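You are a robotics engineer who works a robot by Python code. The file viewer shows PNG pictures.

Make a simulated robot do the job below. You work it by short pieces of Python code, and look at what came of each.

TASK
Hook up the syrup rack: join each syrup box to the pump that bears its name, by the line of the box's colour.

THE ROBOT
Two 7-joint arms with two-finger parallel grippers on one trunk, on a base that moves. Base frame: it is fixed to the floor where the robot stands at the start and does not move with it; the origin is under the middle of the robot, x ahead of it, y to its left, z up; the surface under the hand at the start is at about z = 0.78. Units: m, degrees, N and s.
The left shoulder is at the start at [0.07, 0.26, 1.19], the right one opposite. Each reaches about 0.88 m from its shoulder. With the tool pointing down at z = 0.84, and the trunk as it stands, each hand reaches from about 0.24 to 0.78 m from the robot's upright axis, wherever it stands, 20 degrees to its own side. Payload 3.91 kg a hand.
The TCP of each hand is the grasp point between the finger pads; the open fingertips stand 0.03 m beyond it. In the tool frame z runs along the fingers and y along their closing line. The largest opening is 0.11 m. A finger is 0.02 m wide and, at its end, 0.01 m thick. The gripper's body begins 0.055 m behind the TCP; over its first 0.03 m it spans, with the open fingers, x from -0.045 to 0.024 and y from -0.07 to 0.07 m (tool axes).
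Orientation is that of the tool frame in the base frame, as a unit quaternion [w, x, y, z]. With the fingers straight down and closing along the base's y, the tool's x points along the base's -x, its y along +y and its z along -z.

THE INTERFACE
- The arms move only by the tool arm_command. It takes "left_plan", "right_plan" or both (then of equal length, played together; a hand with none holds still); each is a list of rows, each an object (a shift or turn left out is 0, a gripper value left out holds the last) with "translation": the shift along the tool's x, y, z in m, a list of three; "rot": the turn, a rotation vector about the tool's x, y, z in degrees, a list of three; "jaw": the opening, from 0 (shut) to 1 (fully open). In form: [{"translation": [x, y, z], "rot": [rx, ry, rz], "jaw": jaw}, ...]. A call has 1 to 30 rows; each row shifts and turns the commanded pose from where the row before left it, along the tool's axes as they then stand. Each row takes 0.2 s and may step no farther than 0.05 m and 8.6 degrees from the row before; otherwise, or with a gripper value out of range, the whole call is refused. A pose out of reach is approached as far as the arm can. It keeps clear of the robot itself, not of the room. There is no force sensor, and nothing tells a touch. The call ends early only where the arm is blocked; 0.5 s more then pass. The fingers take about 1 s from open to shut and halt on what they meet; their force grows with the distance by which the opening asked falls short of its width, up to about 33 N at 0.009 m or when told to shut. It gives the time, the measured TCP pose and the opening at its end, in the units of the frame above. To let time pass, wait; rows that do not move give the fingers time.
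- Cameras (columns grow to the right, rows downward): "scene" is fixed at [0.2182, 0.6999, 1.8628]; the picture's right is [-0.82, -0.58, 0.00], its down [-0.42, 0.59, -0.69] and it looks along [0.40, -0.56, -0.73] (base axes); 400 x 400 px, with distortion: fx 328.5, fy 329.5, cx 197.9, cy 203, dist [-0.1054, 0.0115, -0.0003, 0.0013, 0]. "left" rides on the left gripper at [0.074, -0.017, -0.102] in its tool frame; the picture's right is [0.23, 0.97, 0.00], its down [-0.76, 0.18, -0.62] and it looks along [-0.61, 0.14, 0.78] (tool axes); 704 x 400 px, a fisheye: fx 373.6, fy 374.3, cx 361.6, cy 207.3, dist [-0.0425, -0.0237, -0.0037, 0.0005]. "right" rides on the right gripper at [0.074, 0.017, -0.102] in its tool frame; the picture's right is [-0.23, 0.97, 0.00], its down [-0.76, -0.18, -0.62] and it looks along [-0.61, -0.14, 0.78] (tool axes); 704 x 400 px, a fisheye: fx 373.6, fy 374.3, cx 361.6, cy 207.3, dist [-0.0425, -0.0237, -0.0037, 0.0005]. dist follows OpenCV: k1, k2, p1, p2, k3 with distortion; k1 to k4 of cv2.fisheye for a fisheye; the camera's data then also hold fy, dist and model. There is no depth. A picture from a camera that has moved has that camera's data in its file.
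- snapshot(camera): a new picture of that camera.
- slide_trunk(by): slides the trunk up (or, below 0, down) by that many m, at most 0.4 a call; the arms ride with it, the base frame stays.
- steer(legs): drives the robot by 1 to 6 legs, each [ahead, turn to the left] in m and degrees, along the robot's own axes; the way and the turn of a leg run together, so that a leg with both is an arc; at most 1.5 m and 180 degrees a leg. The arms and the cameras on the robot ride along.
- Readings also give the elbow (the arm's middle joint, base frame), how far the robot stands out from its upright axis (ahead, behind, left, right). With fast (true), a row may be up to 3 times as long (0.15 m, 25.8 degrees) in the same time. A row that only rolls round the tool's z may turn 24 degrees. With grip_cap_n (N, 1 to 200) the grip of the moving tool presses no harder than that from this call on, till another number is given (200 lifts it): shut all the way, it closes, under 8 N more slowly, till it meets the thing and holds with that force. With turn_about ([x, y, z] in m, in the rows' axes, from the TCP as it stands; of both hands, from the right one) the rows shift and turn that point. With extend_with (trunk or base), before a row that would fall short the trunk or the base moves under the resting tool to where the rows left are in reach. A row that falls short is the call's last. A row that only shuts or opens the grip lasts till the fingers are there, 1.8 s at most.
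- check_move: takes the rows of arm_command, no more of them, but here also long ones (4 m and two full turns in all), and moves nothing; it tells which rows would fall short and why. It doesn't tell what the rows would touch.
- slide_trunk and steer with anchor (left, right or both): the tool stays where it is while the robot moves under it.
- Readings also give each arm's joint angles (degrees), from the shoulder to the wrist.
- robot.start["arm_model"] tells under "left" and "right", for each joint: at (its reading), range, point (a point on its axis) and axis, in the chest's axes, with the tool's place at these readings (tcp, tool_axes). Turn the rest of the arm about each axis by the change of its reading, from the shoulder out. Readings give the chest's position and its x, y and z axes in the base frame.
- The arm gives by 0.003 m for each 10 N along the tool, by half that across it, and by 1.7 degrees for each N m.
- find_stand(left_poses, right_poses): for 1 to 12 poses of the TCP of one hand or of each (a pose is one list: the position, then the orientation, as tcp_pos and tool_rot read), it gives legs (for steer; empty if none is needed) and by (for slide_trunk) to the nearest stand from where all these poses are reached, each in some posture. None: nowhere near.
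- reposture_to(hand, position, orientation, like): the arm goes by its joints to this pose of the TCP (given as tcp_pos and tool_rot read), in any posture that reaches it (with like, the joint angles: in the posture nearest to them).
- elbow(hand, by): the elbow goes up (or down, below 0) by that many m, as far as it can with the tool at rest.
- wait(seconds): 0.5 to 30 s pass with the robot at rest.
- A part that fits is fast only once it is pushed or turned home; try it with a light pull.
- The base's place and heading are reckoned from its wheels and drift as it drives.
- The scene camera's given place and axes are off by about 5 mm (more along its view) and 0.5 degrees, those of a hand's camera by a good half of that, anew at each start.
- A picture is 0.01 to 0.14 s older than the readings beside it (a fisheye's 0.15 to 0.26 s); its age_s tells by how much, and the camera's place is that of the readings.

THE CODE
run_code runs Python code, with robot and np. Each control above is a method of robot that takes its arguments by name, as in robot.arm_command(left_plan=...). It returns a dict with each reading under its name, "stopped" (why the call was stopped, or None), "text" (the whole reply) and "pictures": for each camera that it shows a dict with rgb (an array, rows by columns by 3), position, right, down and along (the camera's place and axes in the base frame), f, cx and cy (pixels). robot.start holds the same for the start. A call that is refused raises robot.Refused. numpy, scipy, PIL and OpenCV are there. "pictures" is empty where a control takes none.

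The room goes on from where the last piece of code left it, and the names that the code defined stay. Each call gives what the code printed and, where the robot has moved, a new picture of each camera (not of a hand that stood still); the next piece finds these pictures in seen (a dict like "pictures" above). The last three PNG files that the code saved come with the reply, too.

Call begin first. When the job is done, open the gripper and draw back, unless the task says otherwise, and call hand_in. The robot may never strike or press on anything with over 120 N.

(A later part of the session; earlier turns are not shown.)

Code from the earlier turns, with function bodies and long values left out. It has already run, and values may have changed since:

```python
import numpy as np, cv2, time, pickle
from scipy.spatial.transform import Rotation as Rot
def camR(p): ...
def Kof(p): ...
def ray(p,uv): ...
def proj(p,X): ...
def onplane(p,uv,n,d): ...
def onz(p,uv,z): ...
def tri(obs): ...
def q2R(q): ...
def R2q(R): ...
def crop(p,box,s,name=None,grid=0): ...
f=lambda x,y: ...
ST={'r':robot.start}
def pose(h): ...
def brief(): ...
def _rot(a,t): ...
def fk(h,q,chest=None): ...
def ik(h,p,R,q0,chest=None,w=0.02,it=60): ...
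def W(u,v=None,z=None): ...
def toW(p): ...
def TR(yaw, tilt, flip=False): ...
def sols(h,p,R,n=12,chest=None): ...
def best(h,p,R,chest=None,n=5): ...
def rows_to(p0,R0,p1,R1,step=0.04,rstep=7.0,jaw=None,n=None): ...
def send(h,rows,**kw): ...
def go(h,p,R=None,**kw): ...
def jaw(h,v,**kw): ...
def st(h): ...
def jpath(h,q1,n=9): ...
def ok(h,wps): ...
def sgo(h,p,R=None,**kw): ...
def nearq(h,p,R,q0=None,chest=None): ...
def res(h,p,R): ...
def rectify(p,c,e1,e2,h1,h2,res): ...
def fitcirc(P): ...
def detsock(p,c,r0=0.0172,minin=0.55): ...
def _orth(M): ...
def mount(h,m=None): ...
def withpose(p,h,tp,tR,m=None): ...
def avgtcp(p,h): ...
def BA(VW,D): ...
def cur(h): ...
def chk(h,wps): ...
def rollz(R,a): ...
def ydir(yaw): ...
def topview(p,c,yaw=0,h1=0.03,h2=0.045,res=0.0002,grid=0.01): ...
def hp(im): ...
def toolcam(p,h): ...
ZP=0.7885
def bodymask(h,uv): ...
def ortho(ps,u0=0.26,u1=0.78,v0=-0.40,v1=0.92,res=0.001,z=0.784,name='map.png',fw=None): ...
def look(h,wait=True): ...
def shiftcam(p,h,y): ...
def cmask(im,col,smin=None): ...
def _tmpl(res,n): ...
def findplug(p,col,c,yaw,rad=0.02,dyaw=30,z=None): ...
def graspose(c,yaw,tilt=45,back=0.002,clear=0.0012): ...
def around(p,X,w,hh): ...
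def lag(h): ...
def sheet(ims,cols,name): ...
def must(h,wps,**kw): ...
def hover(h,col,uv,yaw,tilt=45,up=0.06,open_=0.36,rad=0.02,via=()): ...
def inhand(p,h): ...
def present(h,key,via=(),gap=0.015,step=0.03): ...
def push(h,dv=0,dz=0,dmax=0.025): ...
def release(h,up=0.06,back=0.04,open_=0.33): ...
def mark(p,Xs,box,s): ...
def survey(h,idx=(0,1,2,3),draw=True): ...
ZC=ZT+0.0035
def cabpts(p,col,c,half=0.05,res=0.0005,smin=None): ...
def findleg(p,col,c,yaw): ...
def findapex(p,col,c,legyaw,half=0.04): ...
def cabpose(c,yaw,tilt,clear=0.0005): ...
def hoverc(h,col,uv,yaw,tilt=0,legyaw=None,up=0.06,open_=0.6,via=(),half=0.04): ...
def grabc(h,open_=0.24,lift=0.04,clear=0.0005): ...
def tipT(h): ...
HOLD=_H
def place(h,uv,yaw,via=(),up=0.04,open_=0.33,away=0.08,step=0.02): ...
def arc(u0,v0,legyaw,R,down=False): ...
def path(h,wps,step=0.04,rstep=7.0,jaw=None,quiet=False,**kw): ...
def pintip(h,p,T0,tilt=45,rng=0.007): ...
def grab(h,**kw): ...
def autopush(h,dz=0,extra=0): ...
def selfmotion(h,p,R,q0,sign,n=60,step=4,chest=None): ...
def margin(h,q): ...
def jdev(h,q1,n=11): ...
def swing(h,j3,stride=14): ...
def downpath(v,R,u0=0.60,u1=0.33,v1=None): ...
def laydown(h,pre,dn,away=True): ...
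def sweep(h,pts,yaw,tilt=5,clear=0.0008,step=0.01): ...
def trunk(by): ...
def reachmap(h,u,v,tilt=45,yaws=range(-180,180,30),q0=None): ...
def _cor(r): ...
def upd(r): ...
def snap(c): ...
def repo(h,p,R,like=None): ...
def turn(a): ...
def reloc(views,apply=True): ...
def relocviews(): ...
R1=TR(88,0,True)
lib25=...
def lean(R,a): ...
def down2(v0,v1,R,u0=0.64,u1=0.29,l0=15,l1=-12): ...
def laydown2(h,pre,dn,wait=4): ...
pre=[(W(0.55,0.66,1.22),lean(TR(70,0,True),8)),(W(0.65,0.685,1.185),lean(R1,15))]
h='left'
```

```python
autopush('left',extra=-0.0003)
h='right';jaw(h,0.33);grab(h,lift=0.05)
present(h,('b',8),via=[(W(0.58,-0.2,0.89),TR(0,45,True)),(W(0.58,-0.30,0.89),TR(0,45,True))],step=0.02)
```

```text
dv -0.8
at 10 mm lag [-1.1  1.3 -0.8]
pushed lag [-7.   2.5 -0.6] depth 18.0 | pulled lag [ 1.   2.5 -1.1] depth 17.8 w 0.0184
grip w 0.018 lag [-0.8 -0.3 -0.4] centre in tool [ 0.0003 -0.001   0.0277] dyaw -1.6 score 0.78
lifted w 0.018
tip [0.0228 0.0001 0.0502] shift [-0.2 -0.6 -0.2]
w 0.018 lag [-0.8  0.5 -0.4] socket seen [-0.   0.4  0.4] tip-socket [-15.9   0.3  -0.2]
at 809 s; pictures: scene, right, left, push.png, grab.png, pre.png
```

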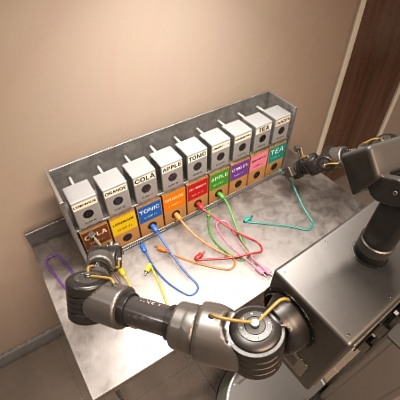

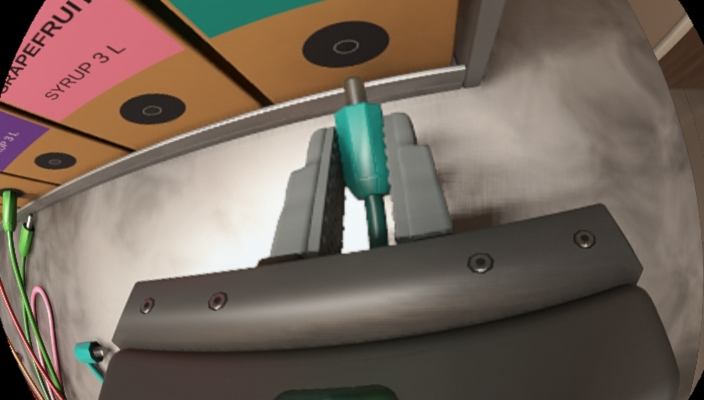

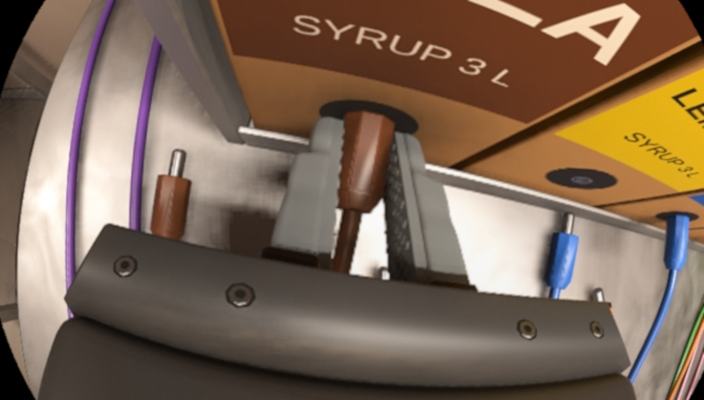

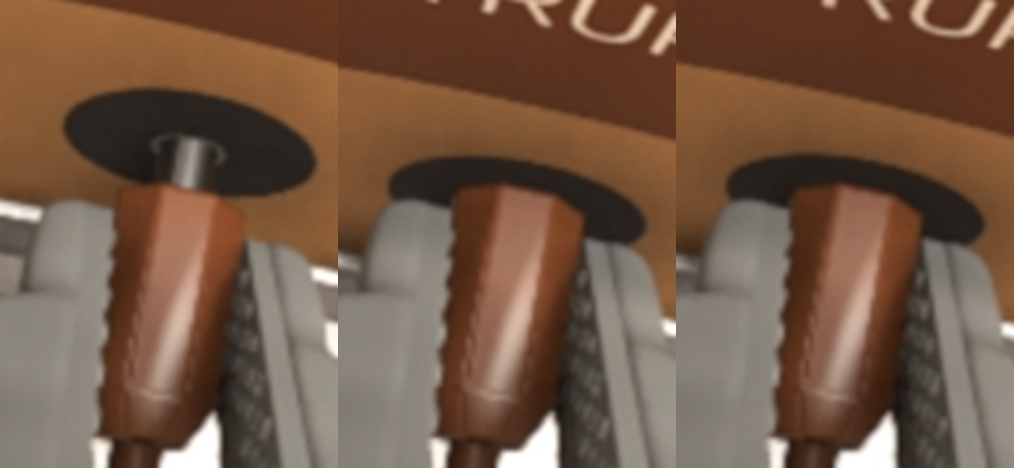

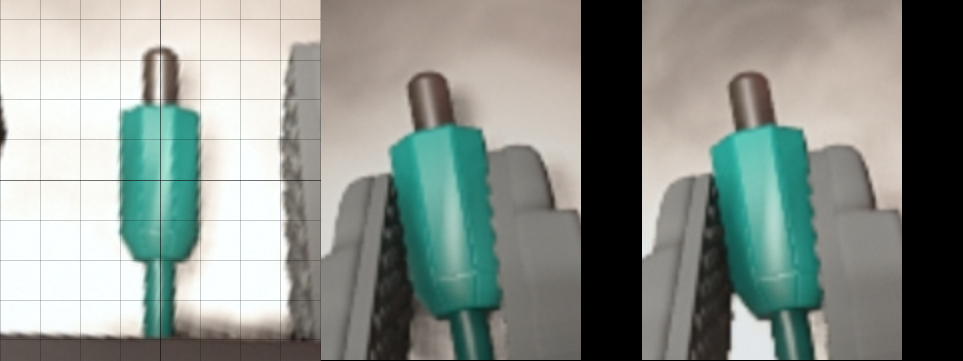

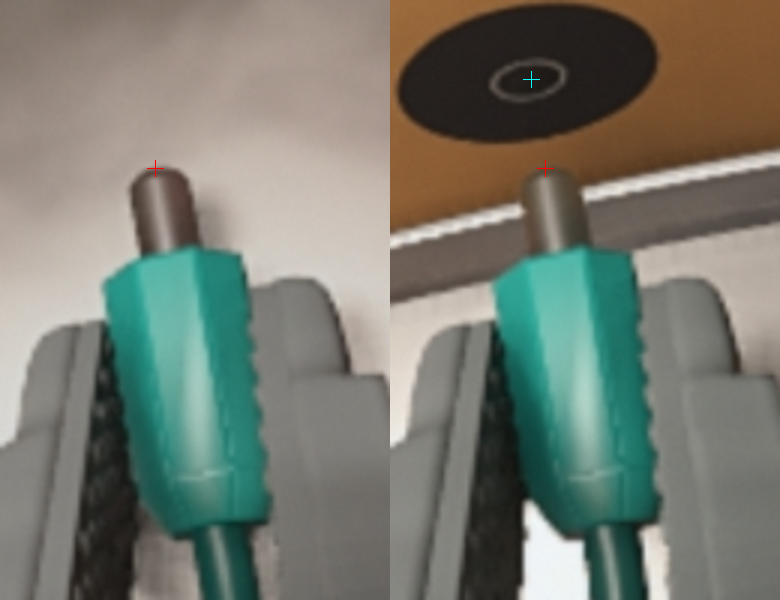

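```python
release('left');autopush('right')
```

```text
dv 0.5
at 10 mm lag [-0.6  0.1 -0.8]
pushed lag [-6.3 -0.3 -1.3] depth 18.7 | pulled lag [ 1.7 -0.3 -1.6] depth 18.5 w 0.018
at 818 s; pictures: scene, right, left, push.png
```

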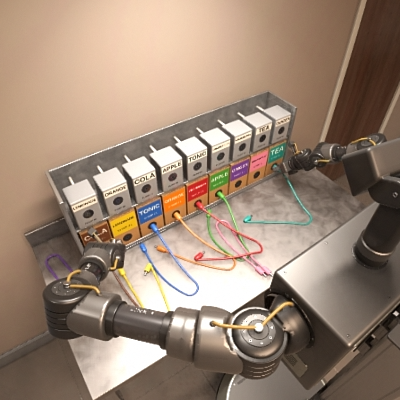

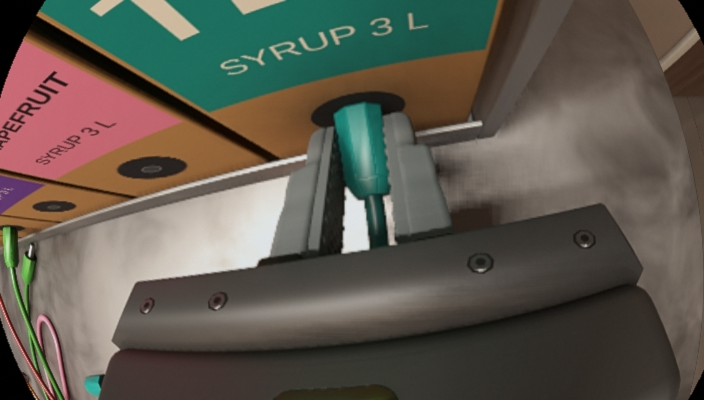

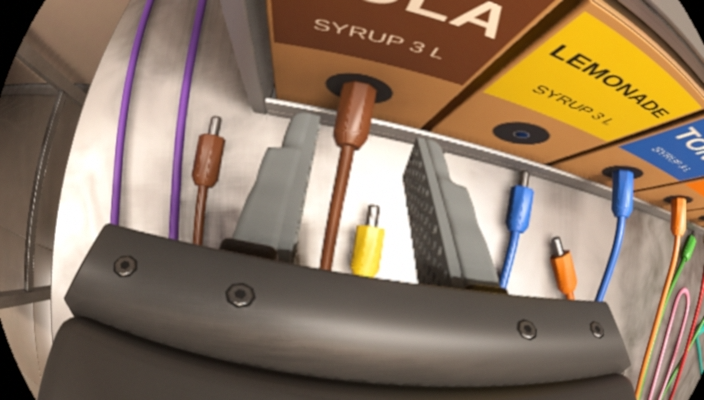

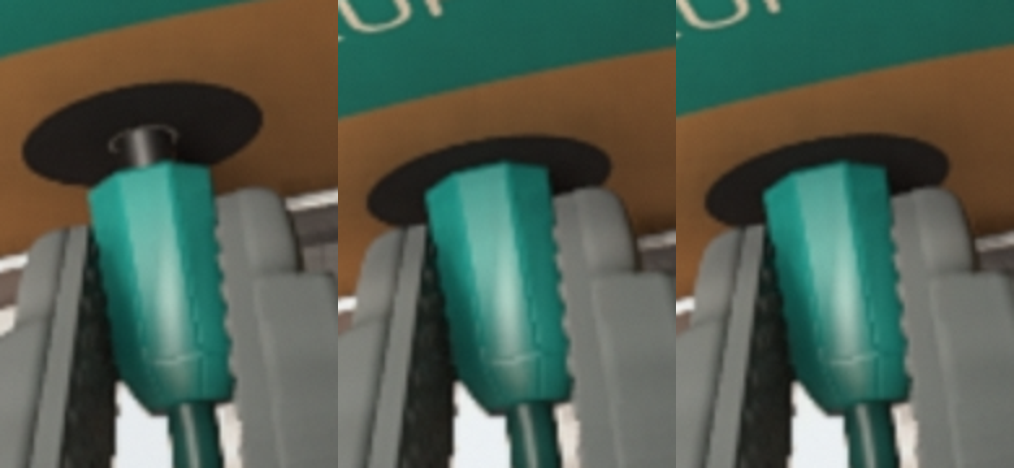

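```python
release('right');survey('left',(0,3,2,1),False);survey('right',(3,2,1,0))
```

```text
at 839 s; pictures: scene, right, left, map.png
```

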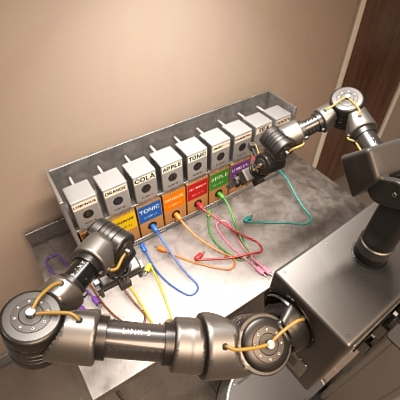

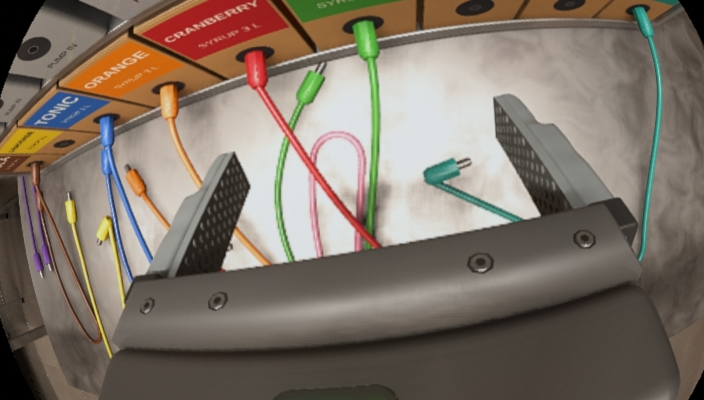

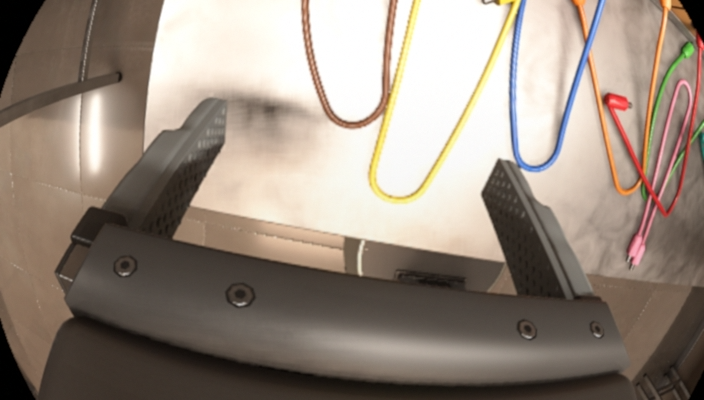

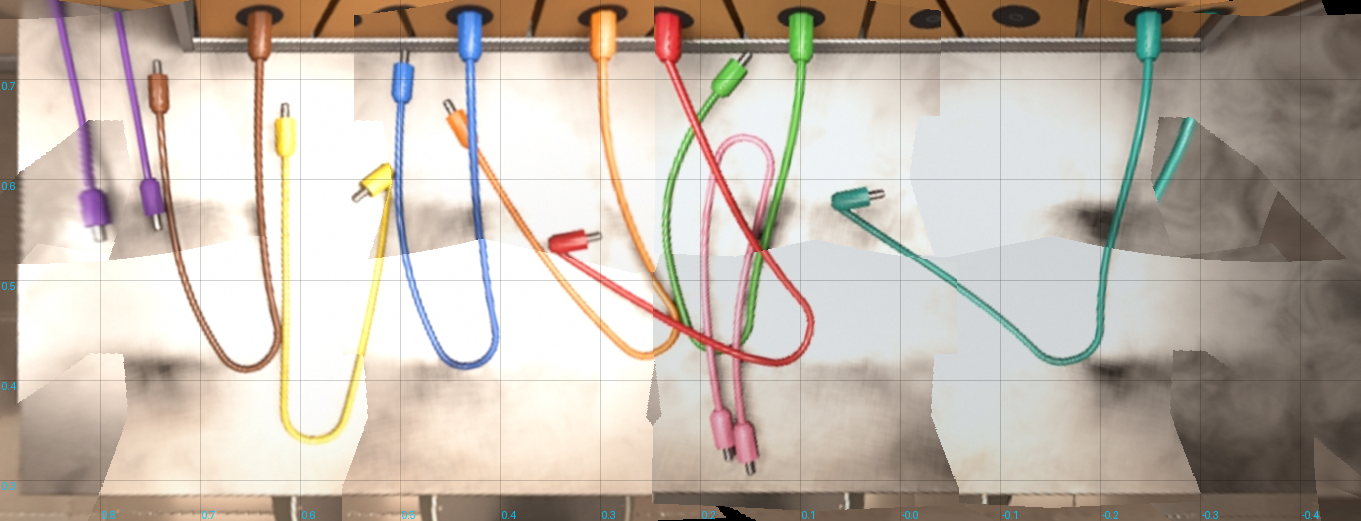

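```python
h='right'
hoverc(h,'teal',(0.535,0.008),55,40,via=[(W(0.52,0.0,0.96),TR(30,40,True))],open_=0.4)
```

```text
cable [0.5362 0.0064 0.783 ] 56.7
at 842 s; pictures: scene, right, hov.png
```

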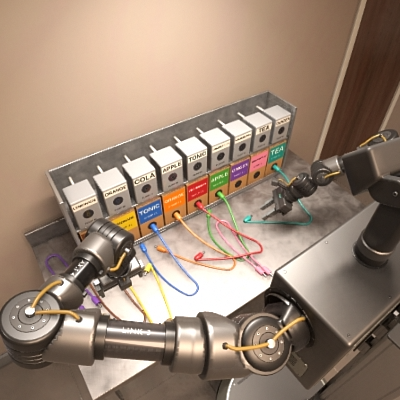

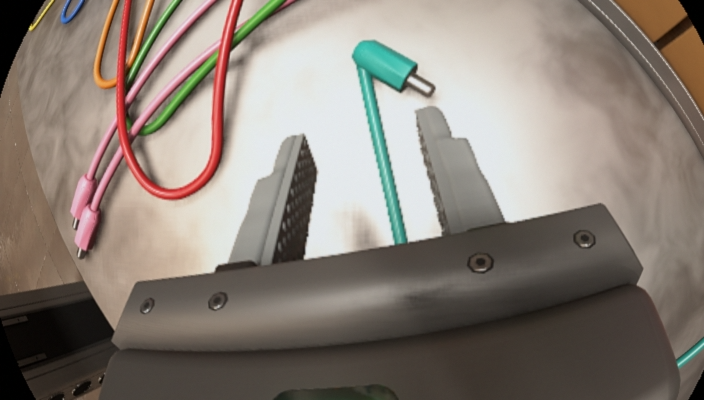

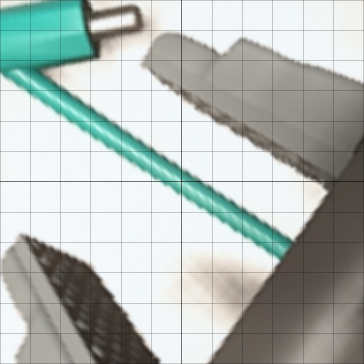

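```python
H=HOLD[h];H['c']=H['c']+0.02*ydir(H['yaw']);grabc(h,open_=0.2,lift=0.03,clear=0.0)
R=TR(10,40,True)
must(h,[(W(0.54,-0.05,0.98),TR(40,40,True)),(W(0.56,-0.22,1.02),TR(20,40,True)),(W(0.62,-0.36,0.95),R)],step=0.02,rstep=4);upd(robot.wait(seconds=1.5))
must(h,[(W(0.635,-0.365,0.885),R),(W(0.60,-0.37,0.84),R),(W(0.56,-0.375,0.815),R),(W(0.545,-0.375,0.812),R)],step=0.012);jaw(h,0.2);go(h,W(0.54,-0.37,0.92),R,step=0.02)
go(h,W(0.52,-0.25,1.02),TR(0,30,True),jaw=1.0)
```

```text
lag [-0.7  0.3  1.9] w 0.0064 0.0064
at 864 s; pictures: scene, right, grab.png
```

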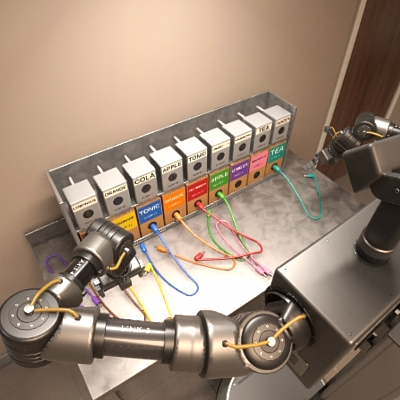

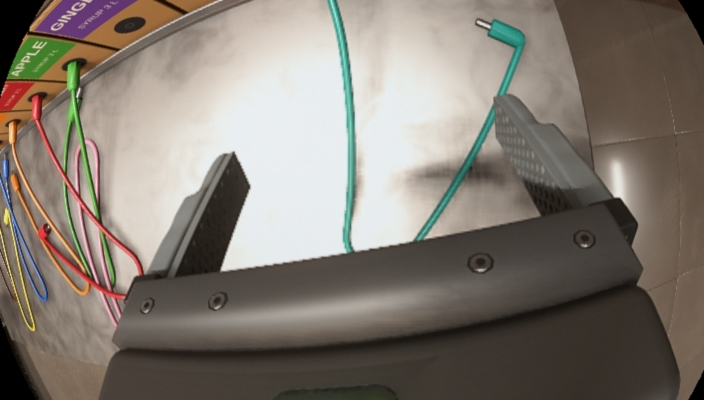

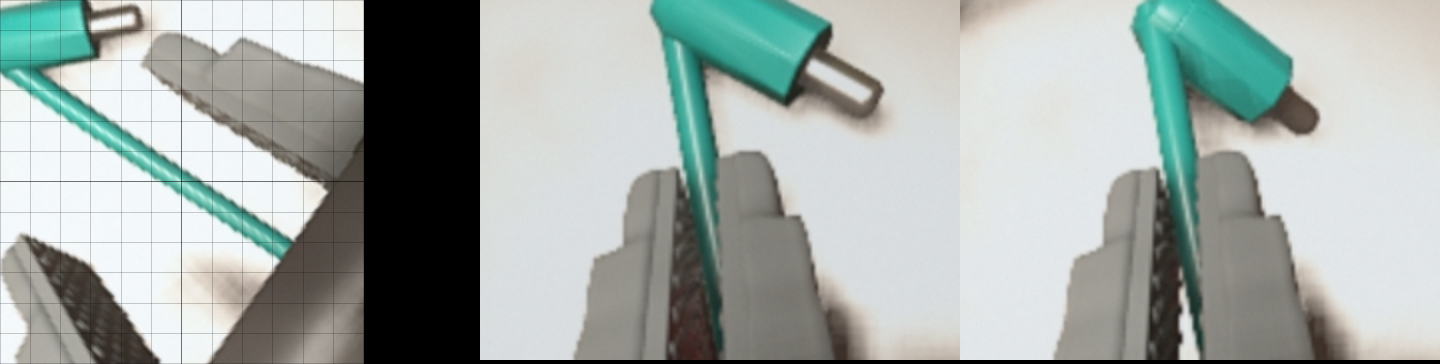

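```python
q=look(h,False);print('teal',toW(onz(q,(505,33),ZP)[0]),toW(onz(q,(476,19),ZP)[0]))
must(h,[(W(0.44,0.05,1.0),TR(30,15,True)),(W(0.365,0.19,0.885),TR(90,10,True))],jaw=0.8);st(h)
q=look(h);topview(q,W(0.36,0.165,ZP),0,0.06,0.07,0.0002).save('r.png')
```

```text
teal [ 0.6272 -0.3924  0.7885] [ 0.6457 -0.3655  0.7885]
right W [0.3642 0.1883 0.8852] zdir [-0.0018  0.1691 -0.9856] w 0.0881 q [83.0, 18.6, -109.9, 121.0, -64.1, -18.7, -80.9] elb [ 0.42 -0.07  1.22] chest 1.2702
at 869 s; pictures: scene, right, r.png
```

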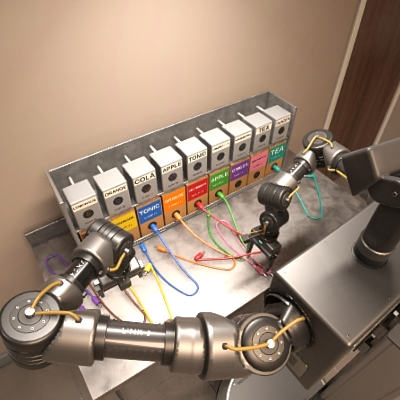

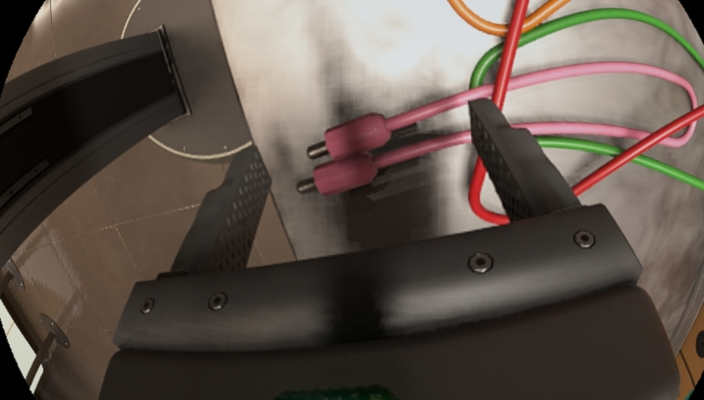

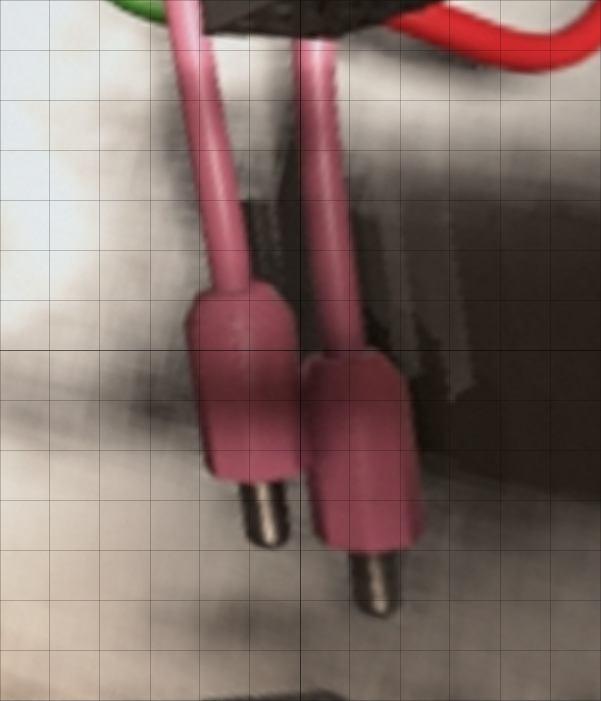

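```python
P,R=cabpose(W(0.343,0.1635,ZC),6,0,0.0012)
must(h,[(P+[0,0,0.05],R)],jaw=0.52,step=0.02);must(h,[(P,R)],step=0.008);print(lag(h))
jaw(h,0,grip_cap_n=14);a=look(h);print(a['w'])
must(h,[(P+[0,0,0.015],R)],step=0.01);b=look(h);print(b['w'])
sheet([crop(x,(230,20,500,260),2) for x in(a,b)],2,'r.png')
wps=[(W(0.305,0.10,0.825),TR(25,0,True)),(W(0.30,0.0,0.83),TR(55,0,True)),(W(0.34,-0.14,0.83),TR(85,0,True)),(W(0.37,-0.20,0.825),TR(90,0,True))]
print(ok(h,wps))
```

```text
[0.1 0.3 0.2]
0.0379
0.0379
True
at 884 s; pictures: scene, right, r.png
```

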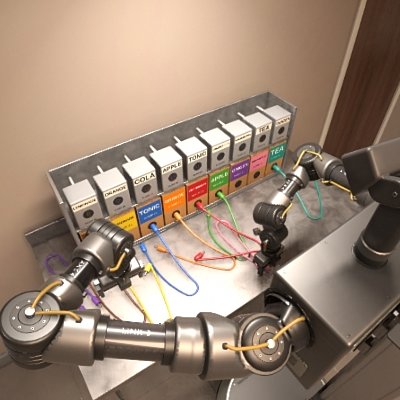

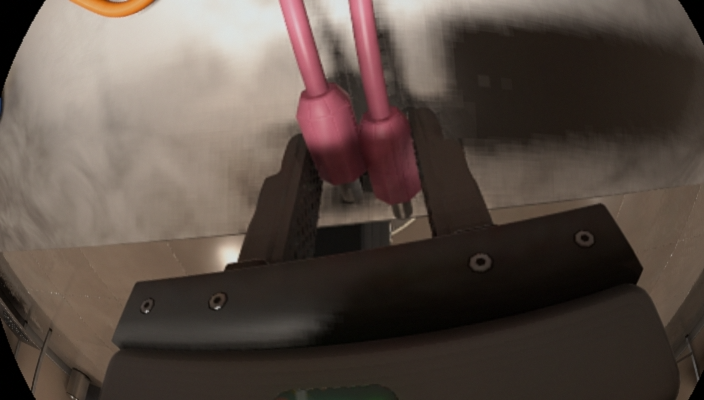

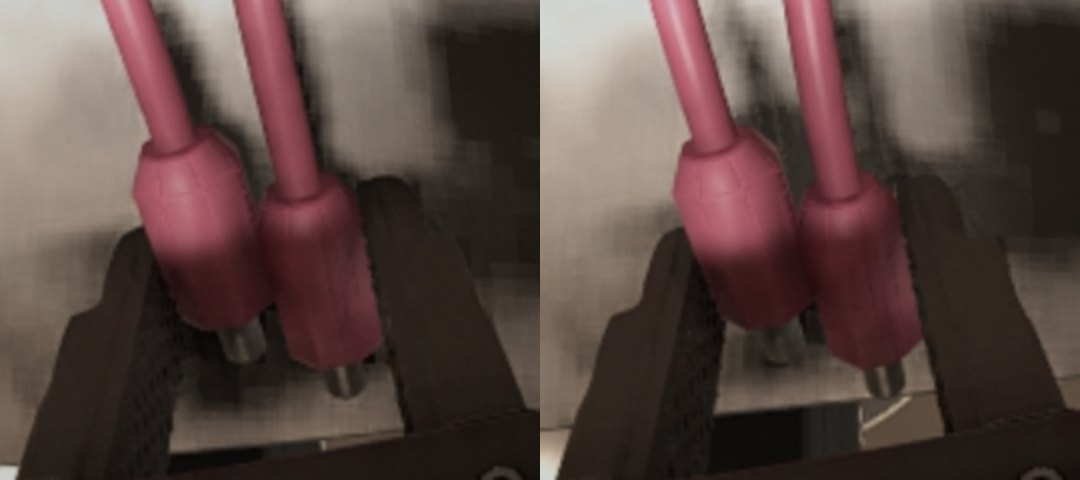

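```python
wps=[(W(0.295,0.11,0.825),TR(20,0,True)),(W(0.285,0.0,0.83),TR(50,0,True)),(W(0.32,-0.13,0.83),TR(80,0,True)),(W(0.335,-0.19,0.825),TR(85,0,True))]
must(h,wps,step=0.012,rstep=4);st(h)
p=look('scene');crop(p,(190,160,340,310),5,'s.png')
```

```text
right W [ 0.3336 -0.1901  0.8247] zdir [-0.0032  0.0024 -1.    ] w 0.0379 q [82.1, 70.9, -122.9, 113.4, -52.9, -17.2, -136.4] elb [ 0.21 -0.33  1.23] chest 1.2687
at 895 s; pictures: scene, right, s.png
```

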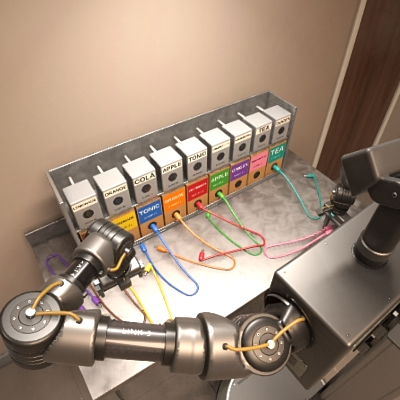

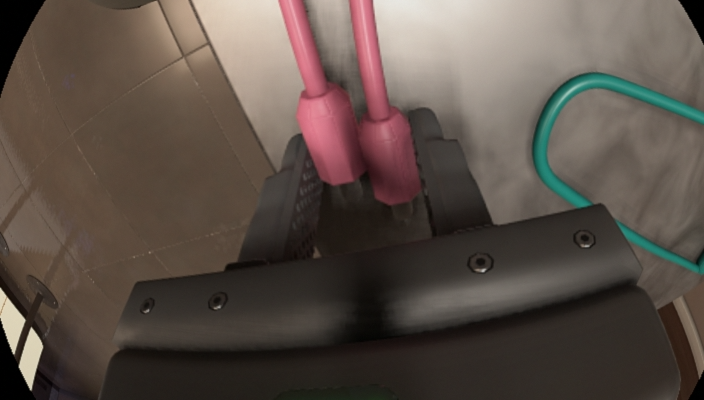

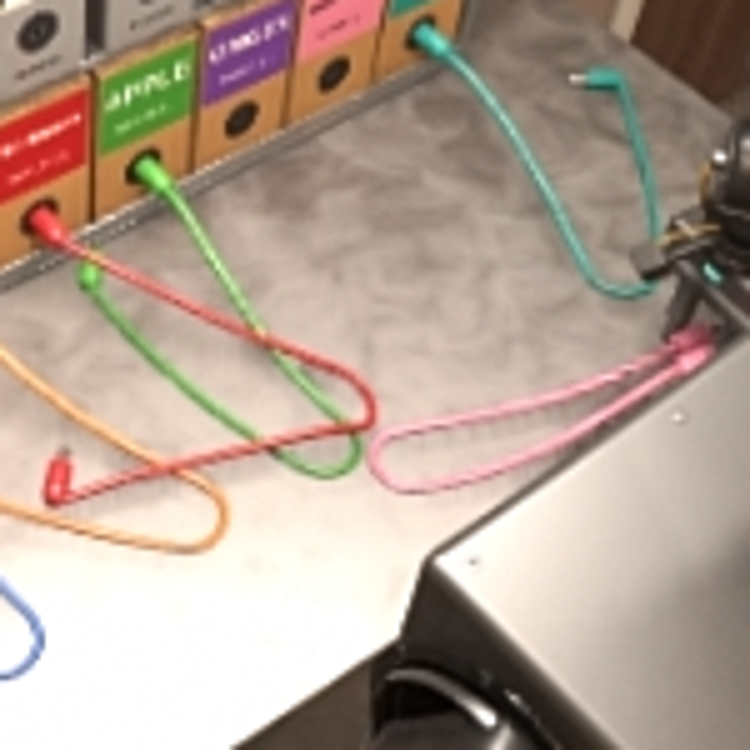

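```python
p,R=cur(h);must(h,[(W(0.345,-0.19,0.811),R)],step=0.008);jaw(h,0.55,grip_cap_n=200);go(h,W(0.36,-0.17,0.90),R,step=0.02)
must(h,[(W(0.43,0.05,1.0),TR(0,12,True))],jaw=1.0);q=look(h)
ortho([q],u0=0.26,u1=0.56,v0=-0.3,v1=0.3,res=0.0006);
```

```text
at 905 s; pictures: scene, right, map.png
```

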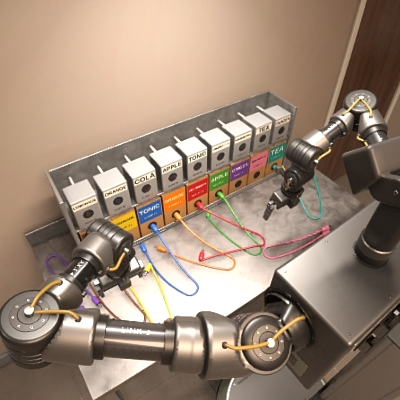

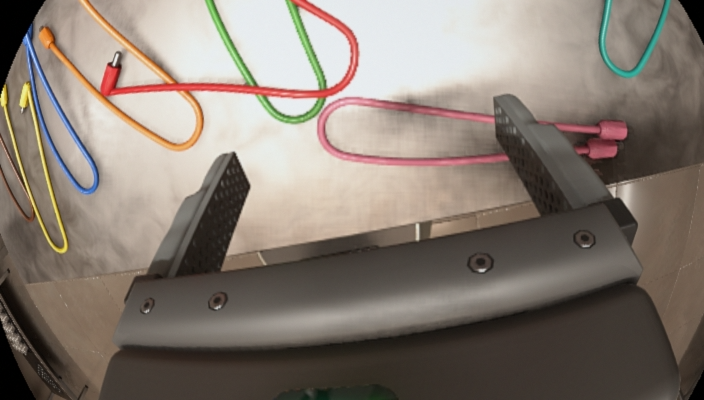

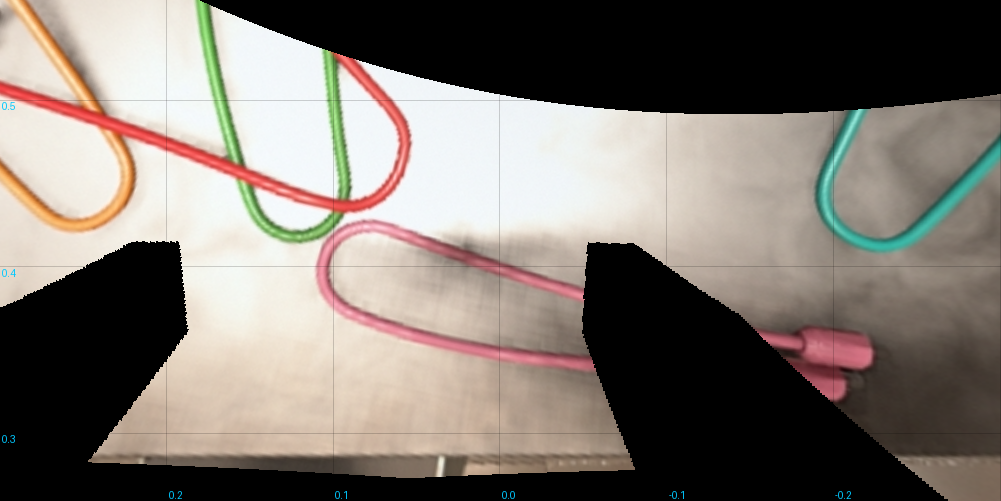

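```python
hoverc(h,'pink',(0.398,0.105),0,0,legyaw=-92,open_=0.45,half=0.025);st(h)
```

```text
cable [0.3986 0.1059 0.783 ] 0
right W [0.433  0.1062 0.8715] zdir [ 0.0039  0.0008 -1.    ] w 0.0499 q [86.9, 22.9, -117.7, 108.8, -63.1, -11.9, -4.9] elb [ 0.42 -0.1   1.25] chest 1.2793
at 907 s; pictures: scene, right, hov.png
```

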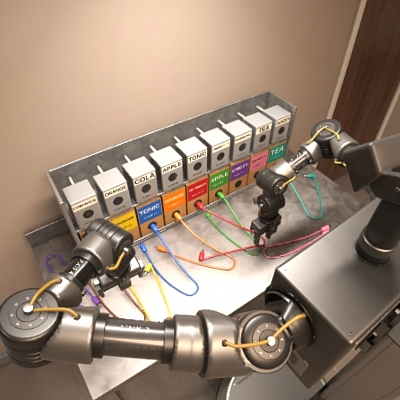

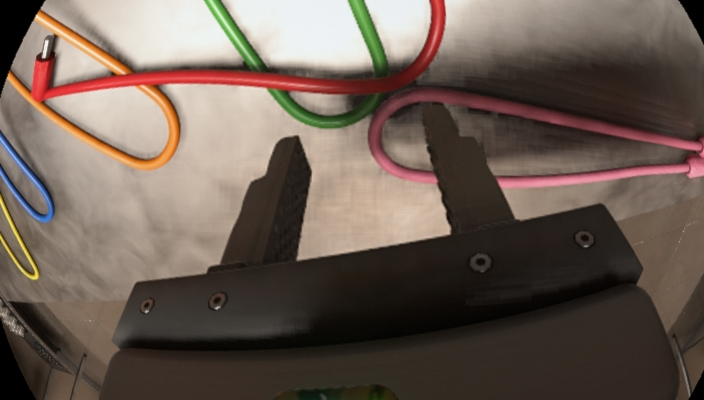

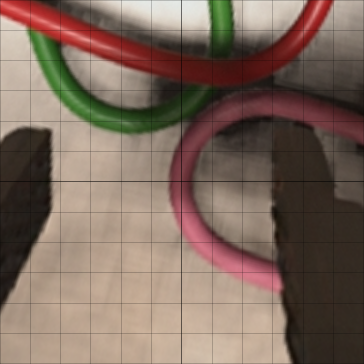

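```python
HOLD[h]['c']=HOLD[h]['c']+W(-0.003,0,0);grabc(h,open_=0.22,lift=0.02)
assert ST['r']['right_gripper_width']>0.005
R0=HOLD[h]['R'];R1=TR(88,0,True)
must(h,[(W(0.39,0.085,0.89),R0),(W(0.385,0.03,0.99),R0),(W(0.39,-0.03,1.08),R0),(W(0.41,-0.08,1.14),R0),(W(0.44,-0.10,1.19),R0)],step=0.015)
pre=[(W(0.54,-0.10,1.20),lean(TR(60,0,True),10)),(W(0.65,-0.09,1.185),lean(R1,18))]
laydown2(h,pre,down2(-0.09,-0.09,R1,0.65,0.305,18,-12));st(h)
go(h,W(0.44,-0.1,1.0),TR(20,10,True),jaw=1.0);survey('right',(2,3,0,1))
```

```text
lag [-0.1 -0.2  0.7] w 0.0061 0.0064
right W [ 0.3136 -0.091   0.8818] zdir [-0.208  -0.0031 -0.9781] w 0.0242 q [89.7, 56.4, -122.4, 125.3, -67.6, -7.2, -111.3] elb [ 0.29 -0.28  1.25] chest 1.2721
OFF right [ 0.0026  0.0011 -0.0034] 0.5 deg | 
OFF right [-0.0039 -0.0035 -0.0003] 0.2 deg |
at 952 s; pictures: scene, right, grab.png, map.png
```

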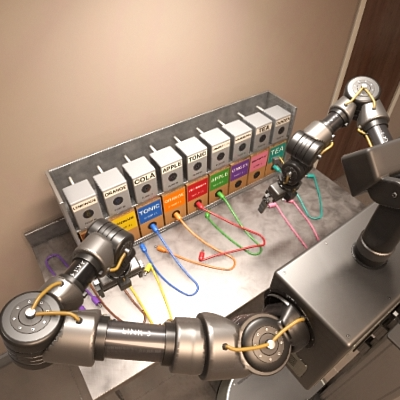

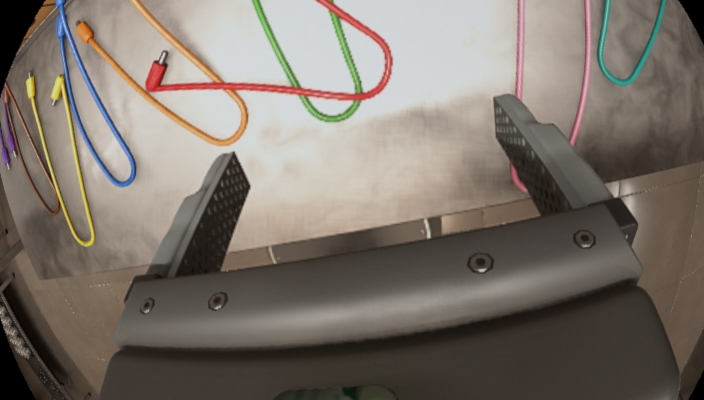

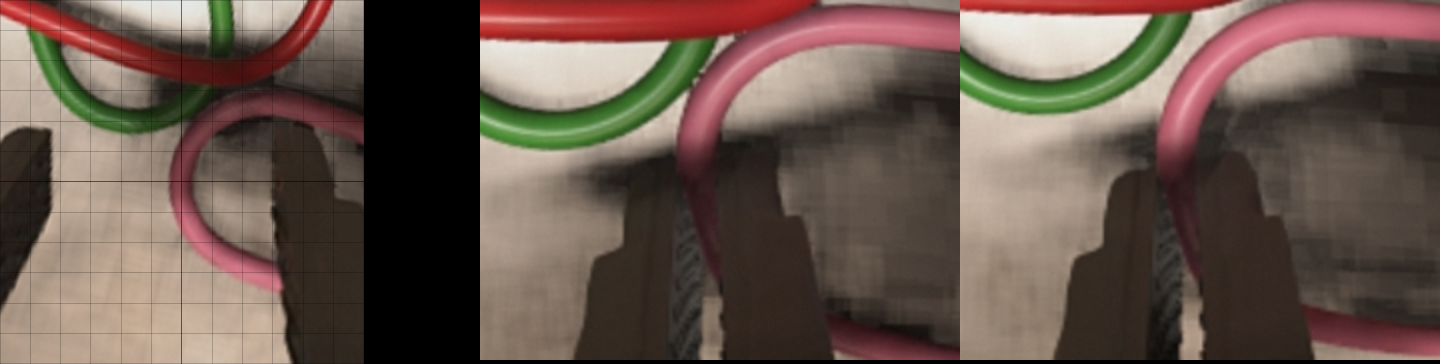

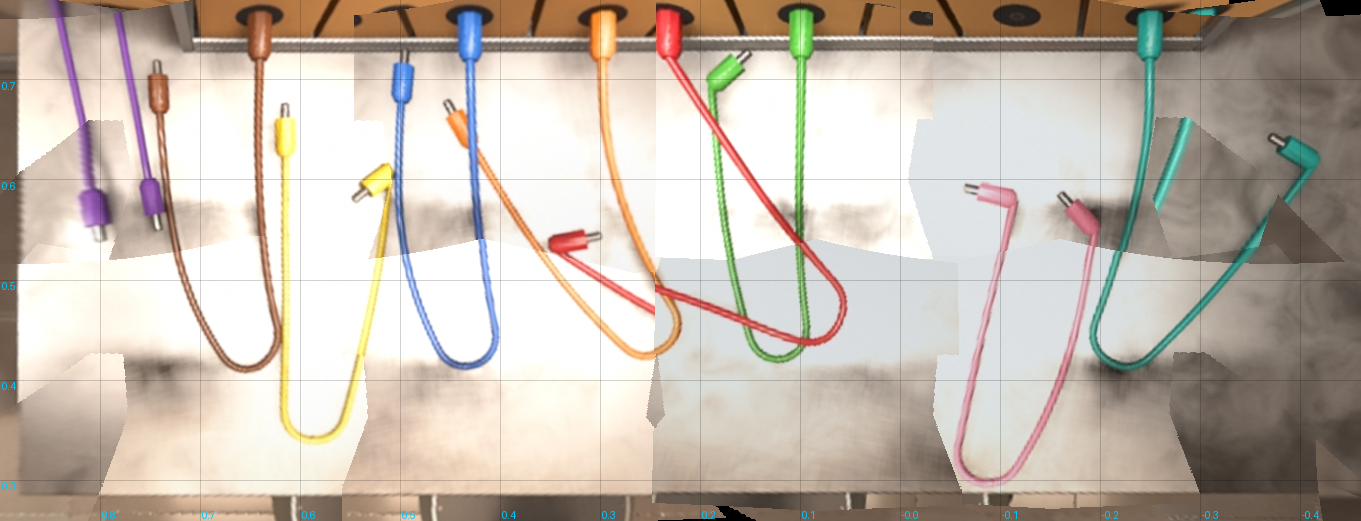

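```python
hover(h,'pink',(0.585,-0.094),80,via=[(W(0.54,-0.08,0.97),TR(45,35,True))],open_=0.4)
HOLD[h]['im'][0].save('hov.png');st(h)
```

```text
plug [ 0.5844 -0.0964  0.7885] 76.3 0.6
right W [ 0.5823 -0.1075  0.8703] zdir [ 0.1231  0.6966 -0.7068] w 0.0436 q [81.3, 49.1, -124.0, 63.0, -17.9, 47.6, -131.5] elb [ 0.33 -0.25  1.2 ] chest 1.2642
at 956 s; pictures: scene, right, hov.png
```

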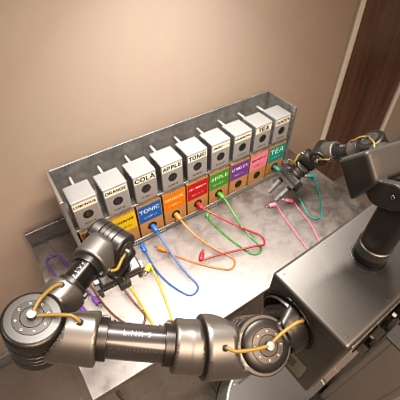

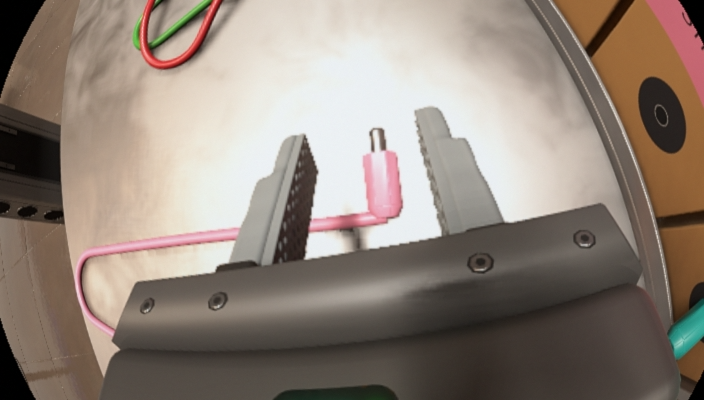

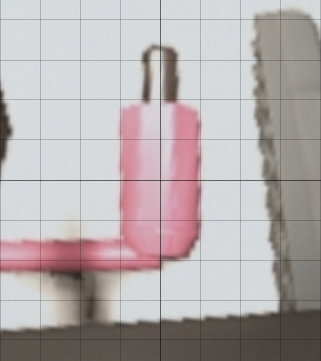

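```python
grab(h,lift=0.05,back=0.0005)
present(h,('b',7),via=[(W(0.56,-0.02,0.89),TR(30,45,True)),(W(0.62,-0.04,0.88),TR(0,45,True))],step=0.02)
```

```text
grip w 0.0184 lag [0.8 0.9 1.4] centre in tool [-0.0027 -0.0014  0.026 ] dyaw -3.8 score 0.69
lifted w 0.0184
tip [0.0206 0.0001 0.0493] shift [ 0.6 -0.6  0.6]
w 0.0184 lag [-0.7  0.2  0.2] socket seen [ 0.   0.4 -0.6] tip-socket [-16.   -0.1   0.4]
at 966 s; pictures: scene, right, grab.png, pre.png
```

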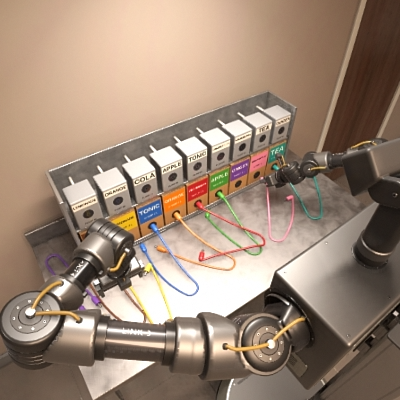

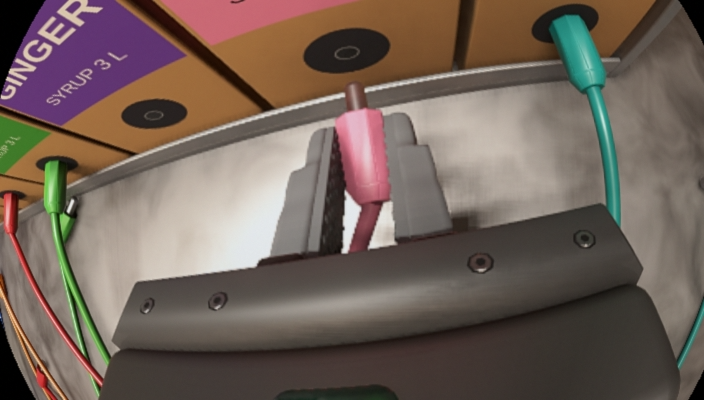

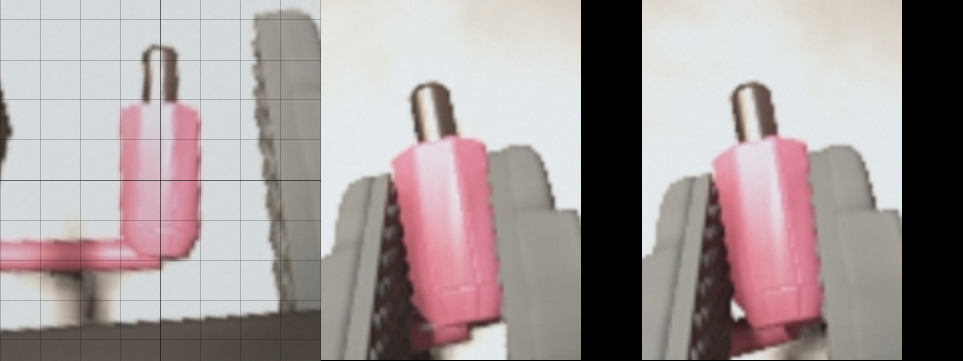

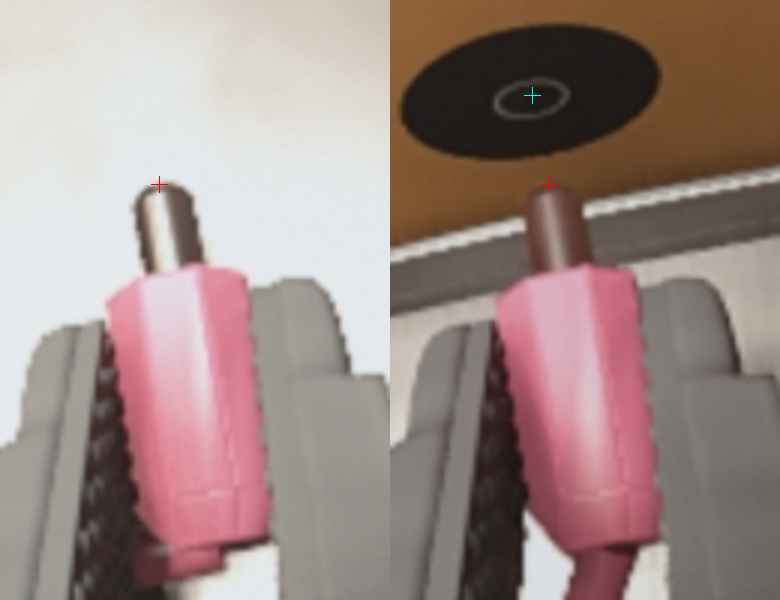

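```python
autopush(h)
```

```text
dv 0.6
at 10 mm lag [-1.6 -0.2 -0.9]
pushed lag [-5.7 -0.8 -0.1] depth 19.3 | pulled lag [ 2.3 -0.5 -0.6] depth 19.1 w 0.0184
at 973 s; pictures: scene, right, push.png
```

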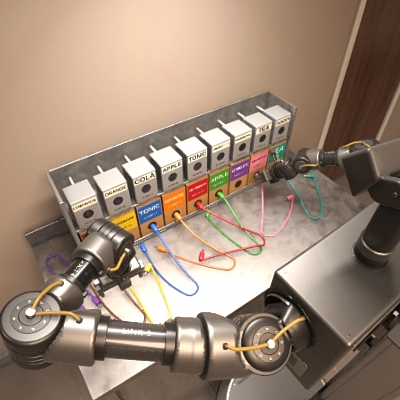

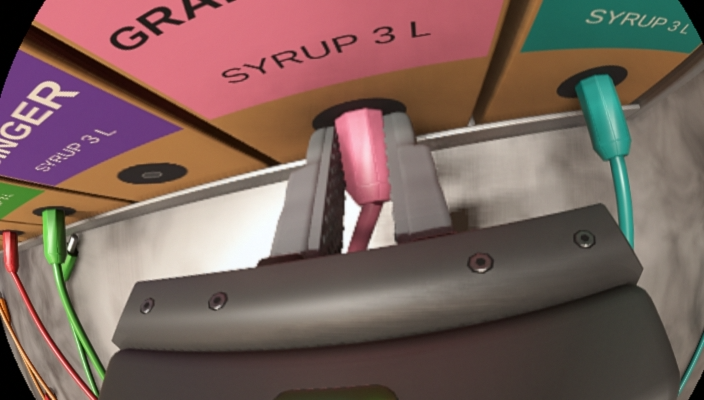

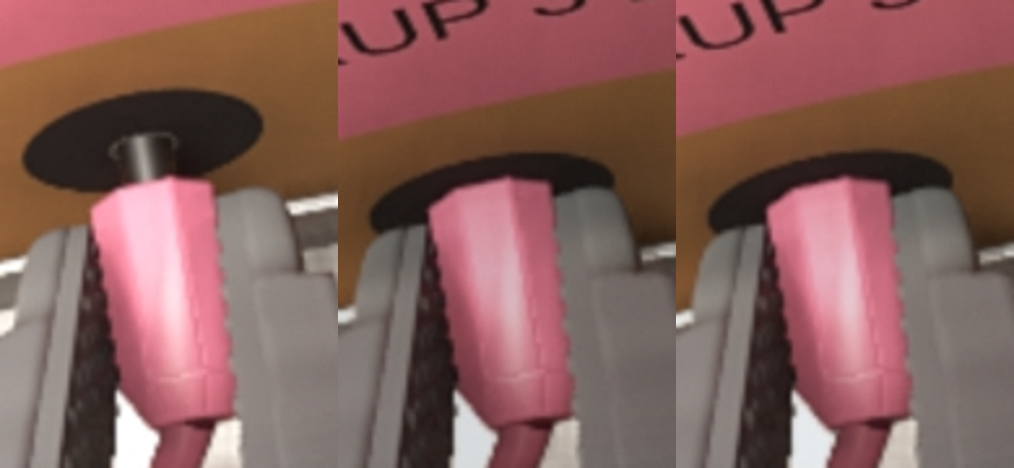

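```python
release('right');survey('right',(3,2),False)
h='left'
lib26 = r'''
def hoverv(h,col,uv,pyaw,tyaw,tilt=10,via=(),open_=0.45,rad=0.02):
    c=W(uv[0],uv[1],ZP);P,R=cabpose(c,tyaw,tilt)
    must(h,list(via)+[(P+[0,0,0.07]+0.02*ydir(tyaw),R)],jaw=open_);p=look(h);c,yw,s=findplug(p,col,c,pyaw,rad=rad);print('plug',toW(c),round(yw,1),round(s,2))
    HOLD[h]=dict(col=col,c=c,yaw=tyaw+yw-pyaw,pyaw=yw,tilt=tilt,score=s,im=[topview(p,c,yw,0.05,0.045,0.00025)]);HOLD[h]['im'][0].save('hov.png');return p
'''
open('lib26.py','w').write(lib26); exec(lib26)
hoverv(h,'purple',(0.574,0.806),188,8,12,via=[(W(0.50,0.75,0.97),TR(5,15,True))]);st(h)
```

```text
plug [0.5697 0.7999 0.7885] 192.7 0.72
left W [0.5905 0.808  0.8799] zdir [ 0.2059  0.0306 -0.9781] w 0.0491 q [87.3, 46.2, -121.7, 60.5, -48.2, 8.6, -62.3] elb [0.32 0.79 1.25] chest 1.2782
at 982 s; pictures: scene, right, left, hov.png
```

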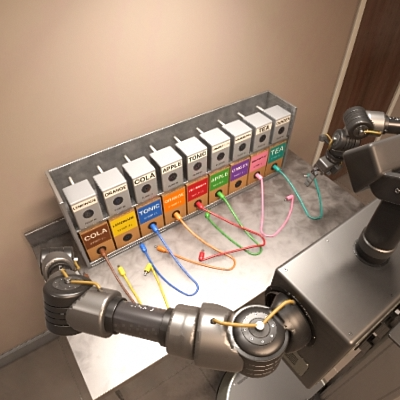

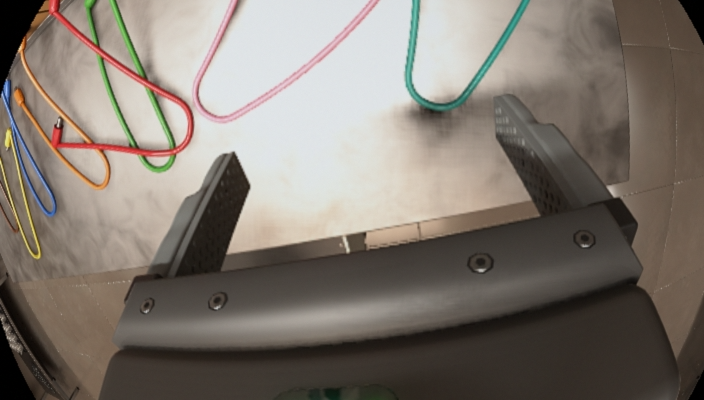

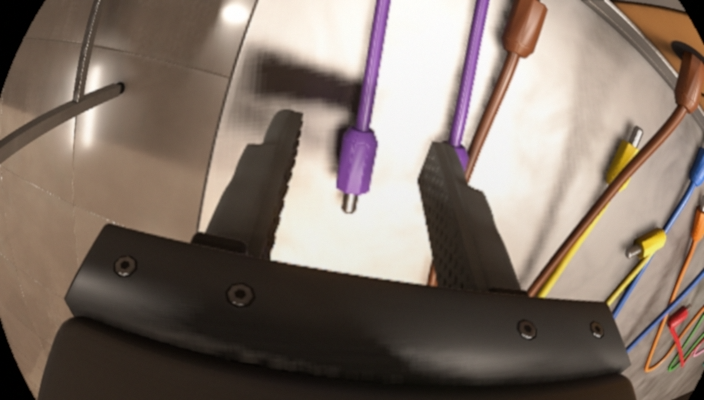

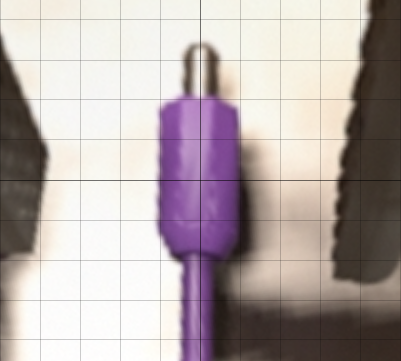

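```python
H=HOLD[h];P,R=cabpose(H['c'],H['yaw'],12,0.0015)
must(h,[(P+[0,0,0.03],R)],jaw=0.33,step=0.02);must(h,[(P,R)],step=0.008);print(lag(h));jaw(h,0);print(ST['r']['left_gripper_width'])
R2=TR(5,0,True)
must(h,[(P+[0,0,0.02],R),(W(0.45,0.805,0.835),TR(8,6,True)),(W(0.33,0.82,0.83),R2)],step=0.012);st(h)
```

```text
[ 1. -1. -1.]
0.0182
left W [0.3305 0.8205 0.8309] zdir [-0.0044  0.001  -1.    ] w 0.0182 q [82.3, 75.0, -120.8, 101.3, -53.0, -8.9, -62.3] elb [0.17 0.89 1.24] chest 1.2739
at 991 s; pictures: scene, left
```

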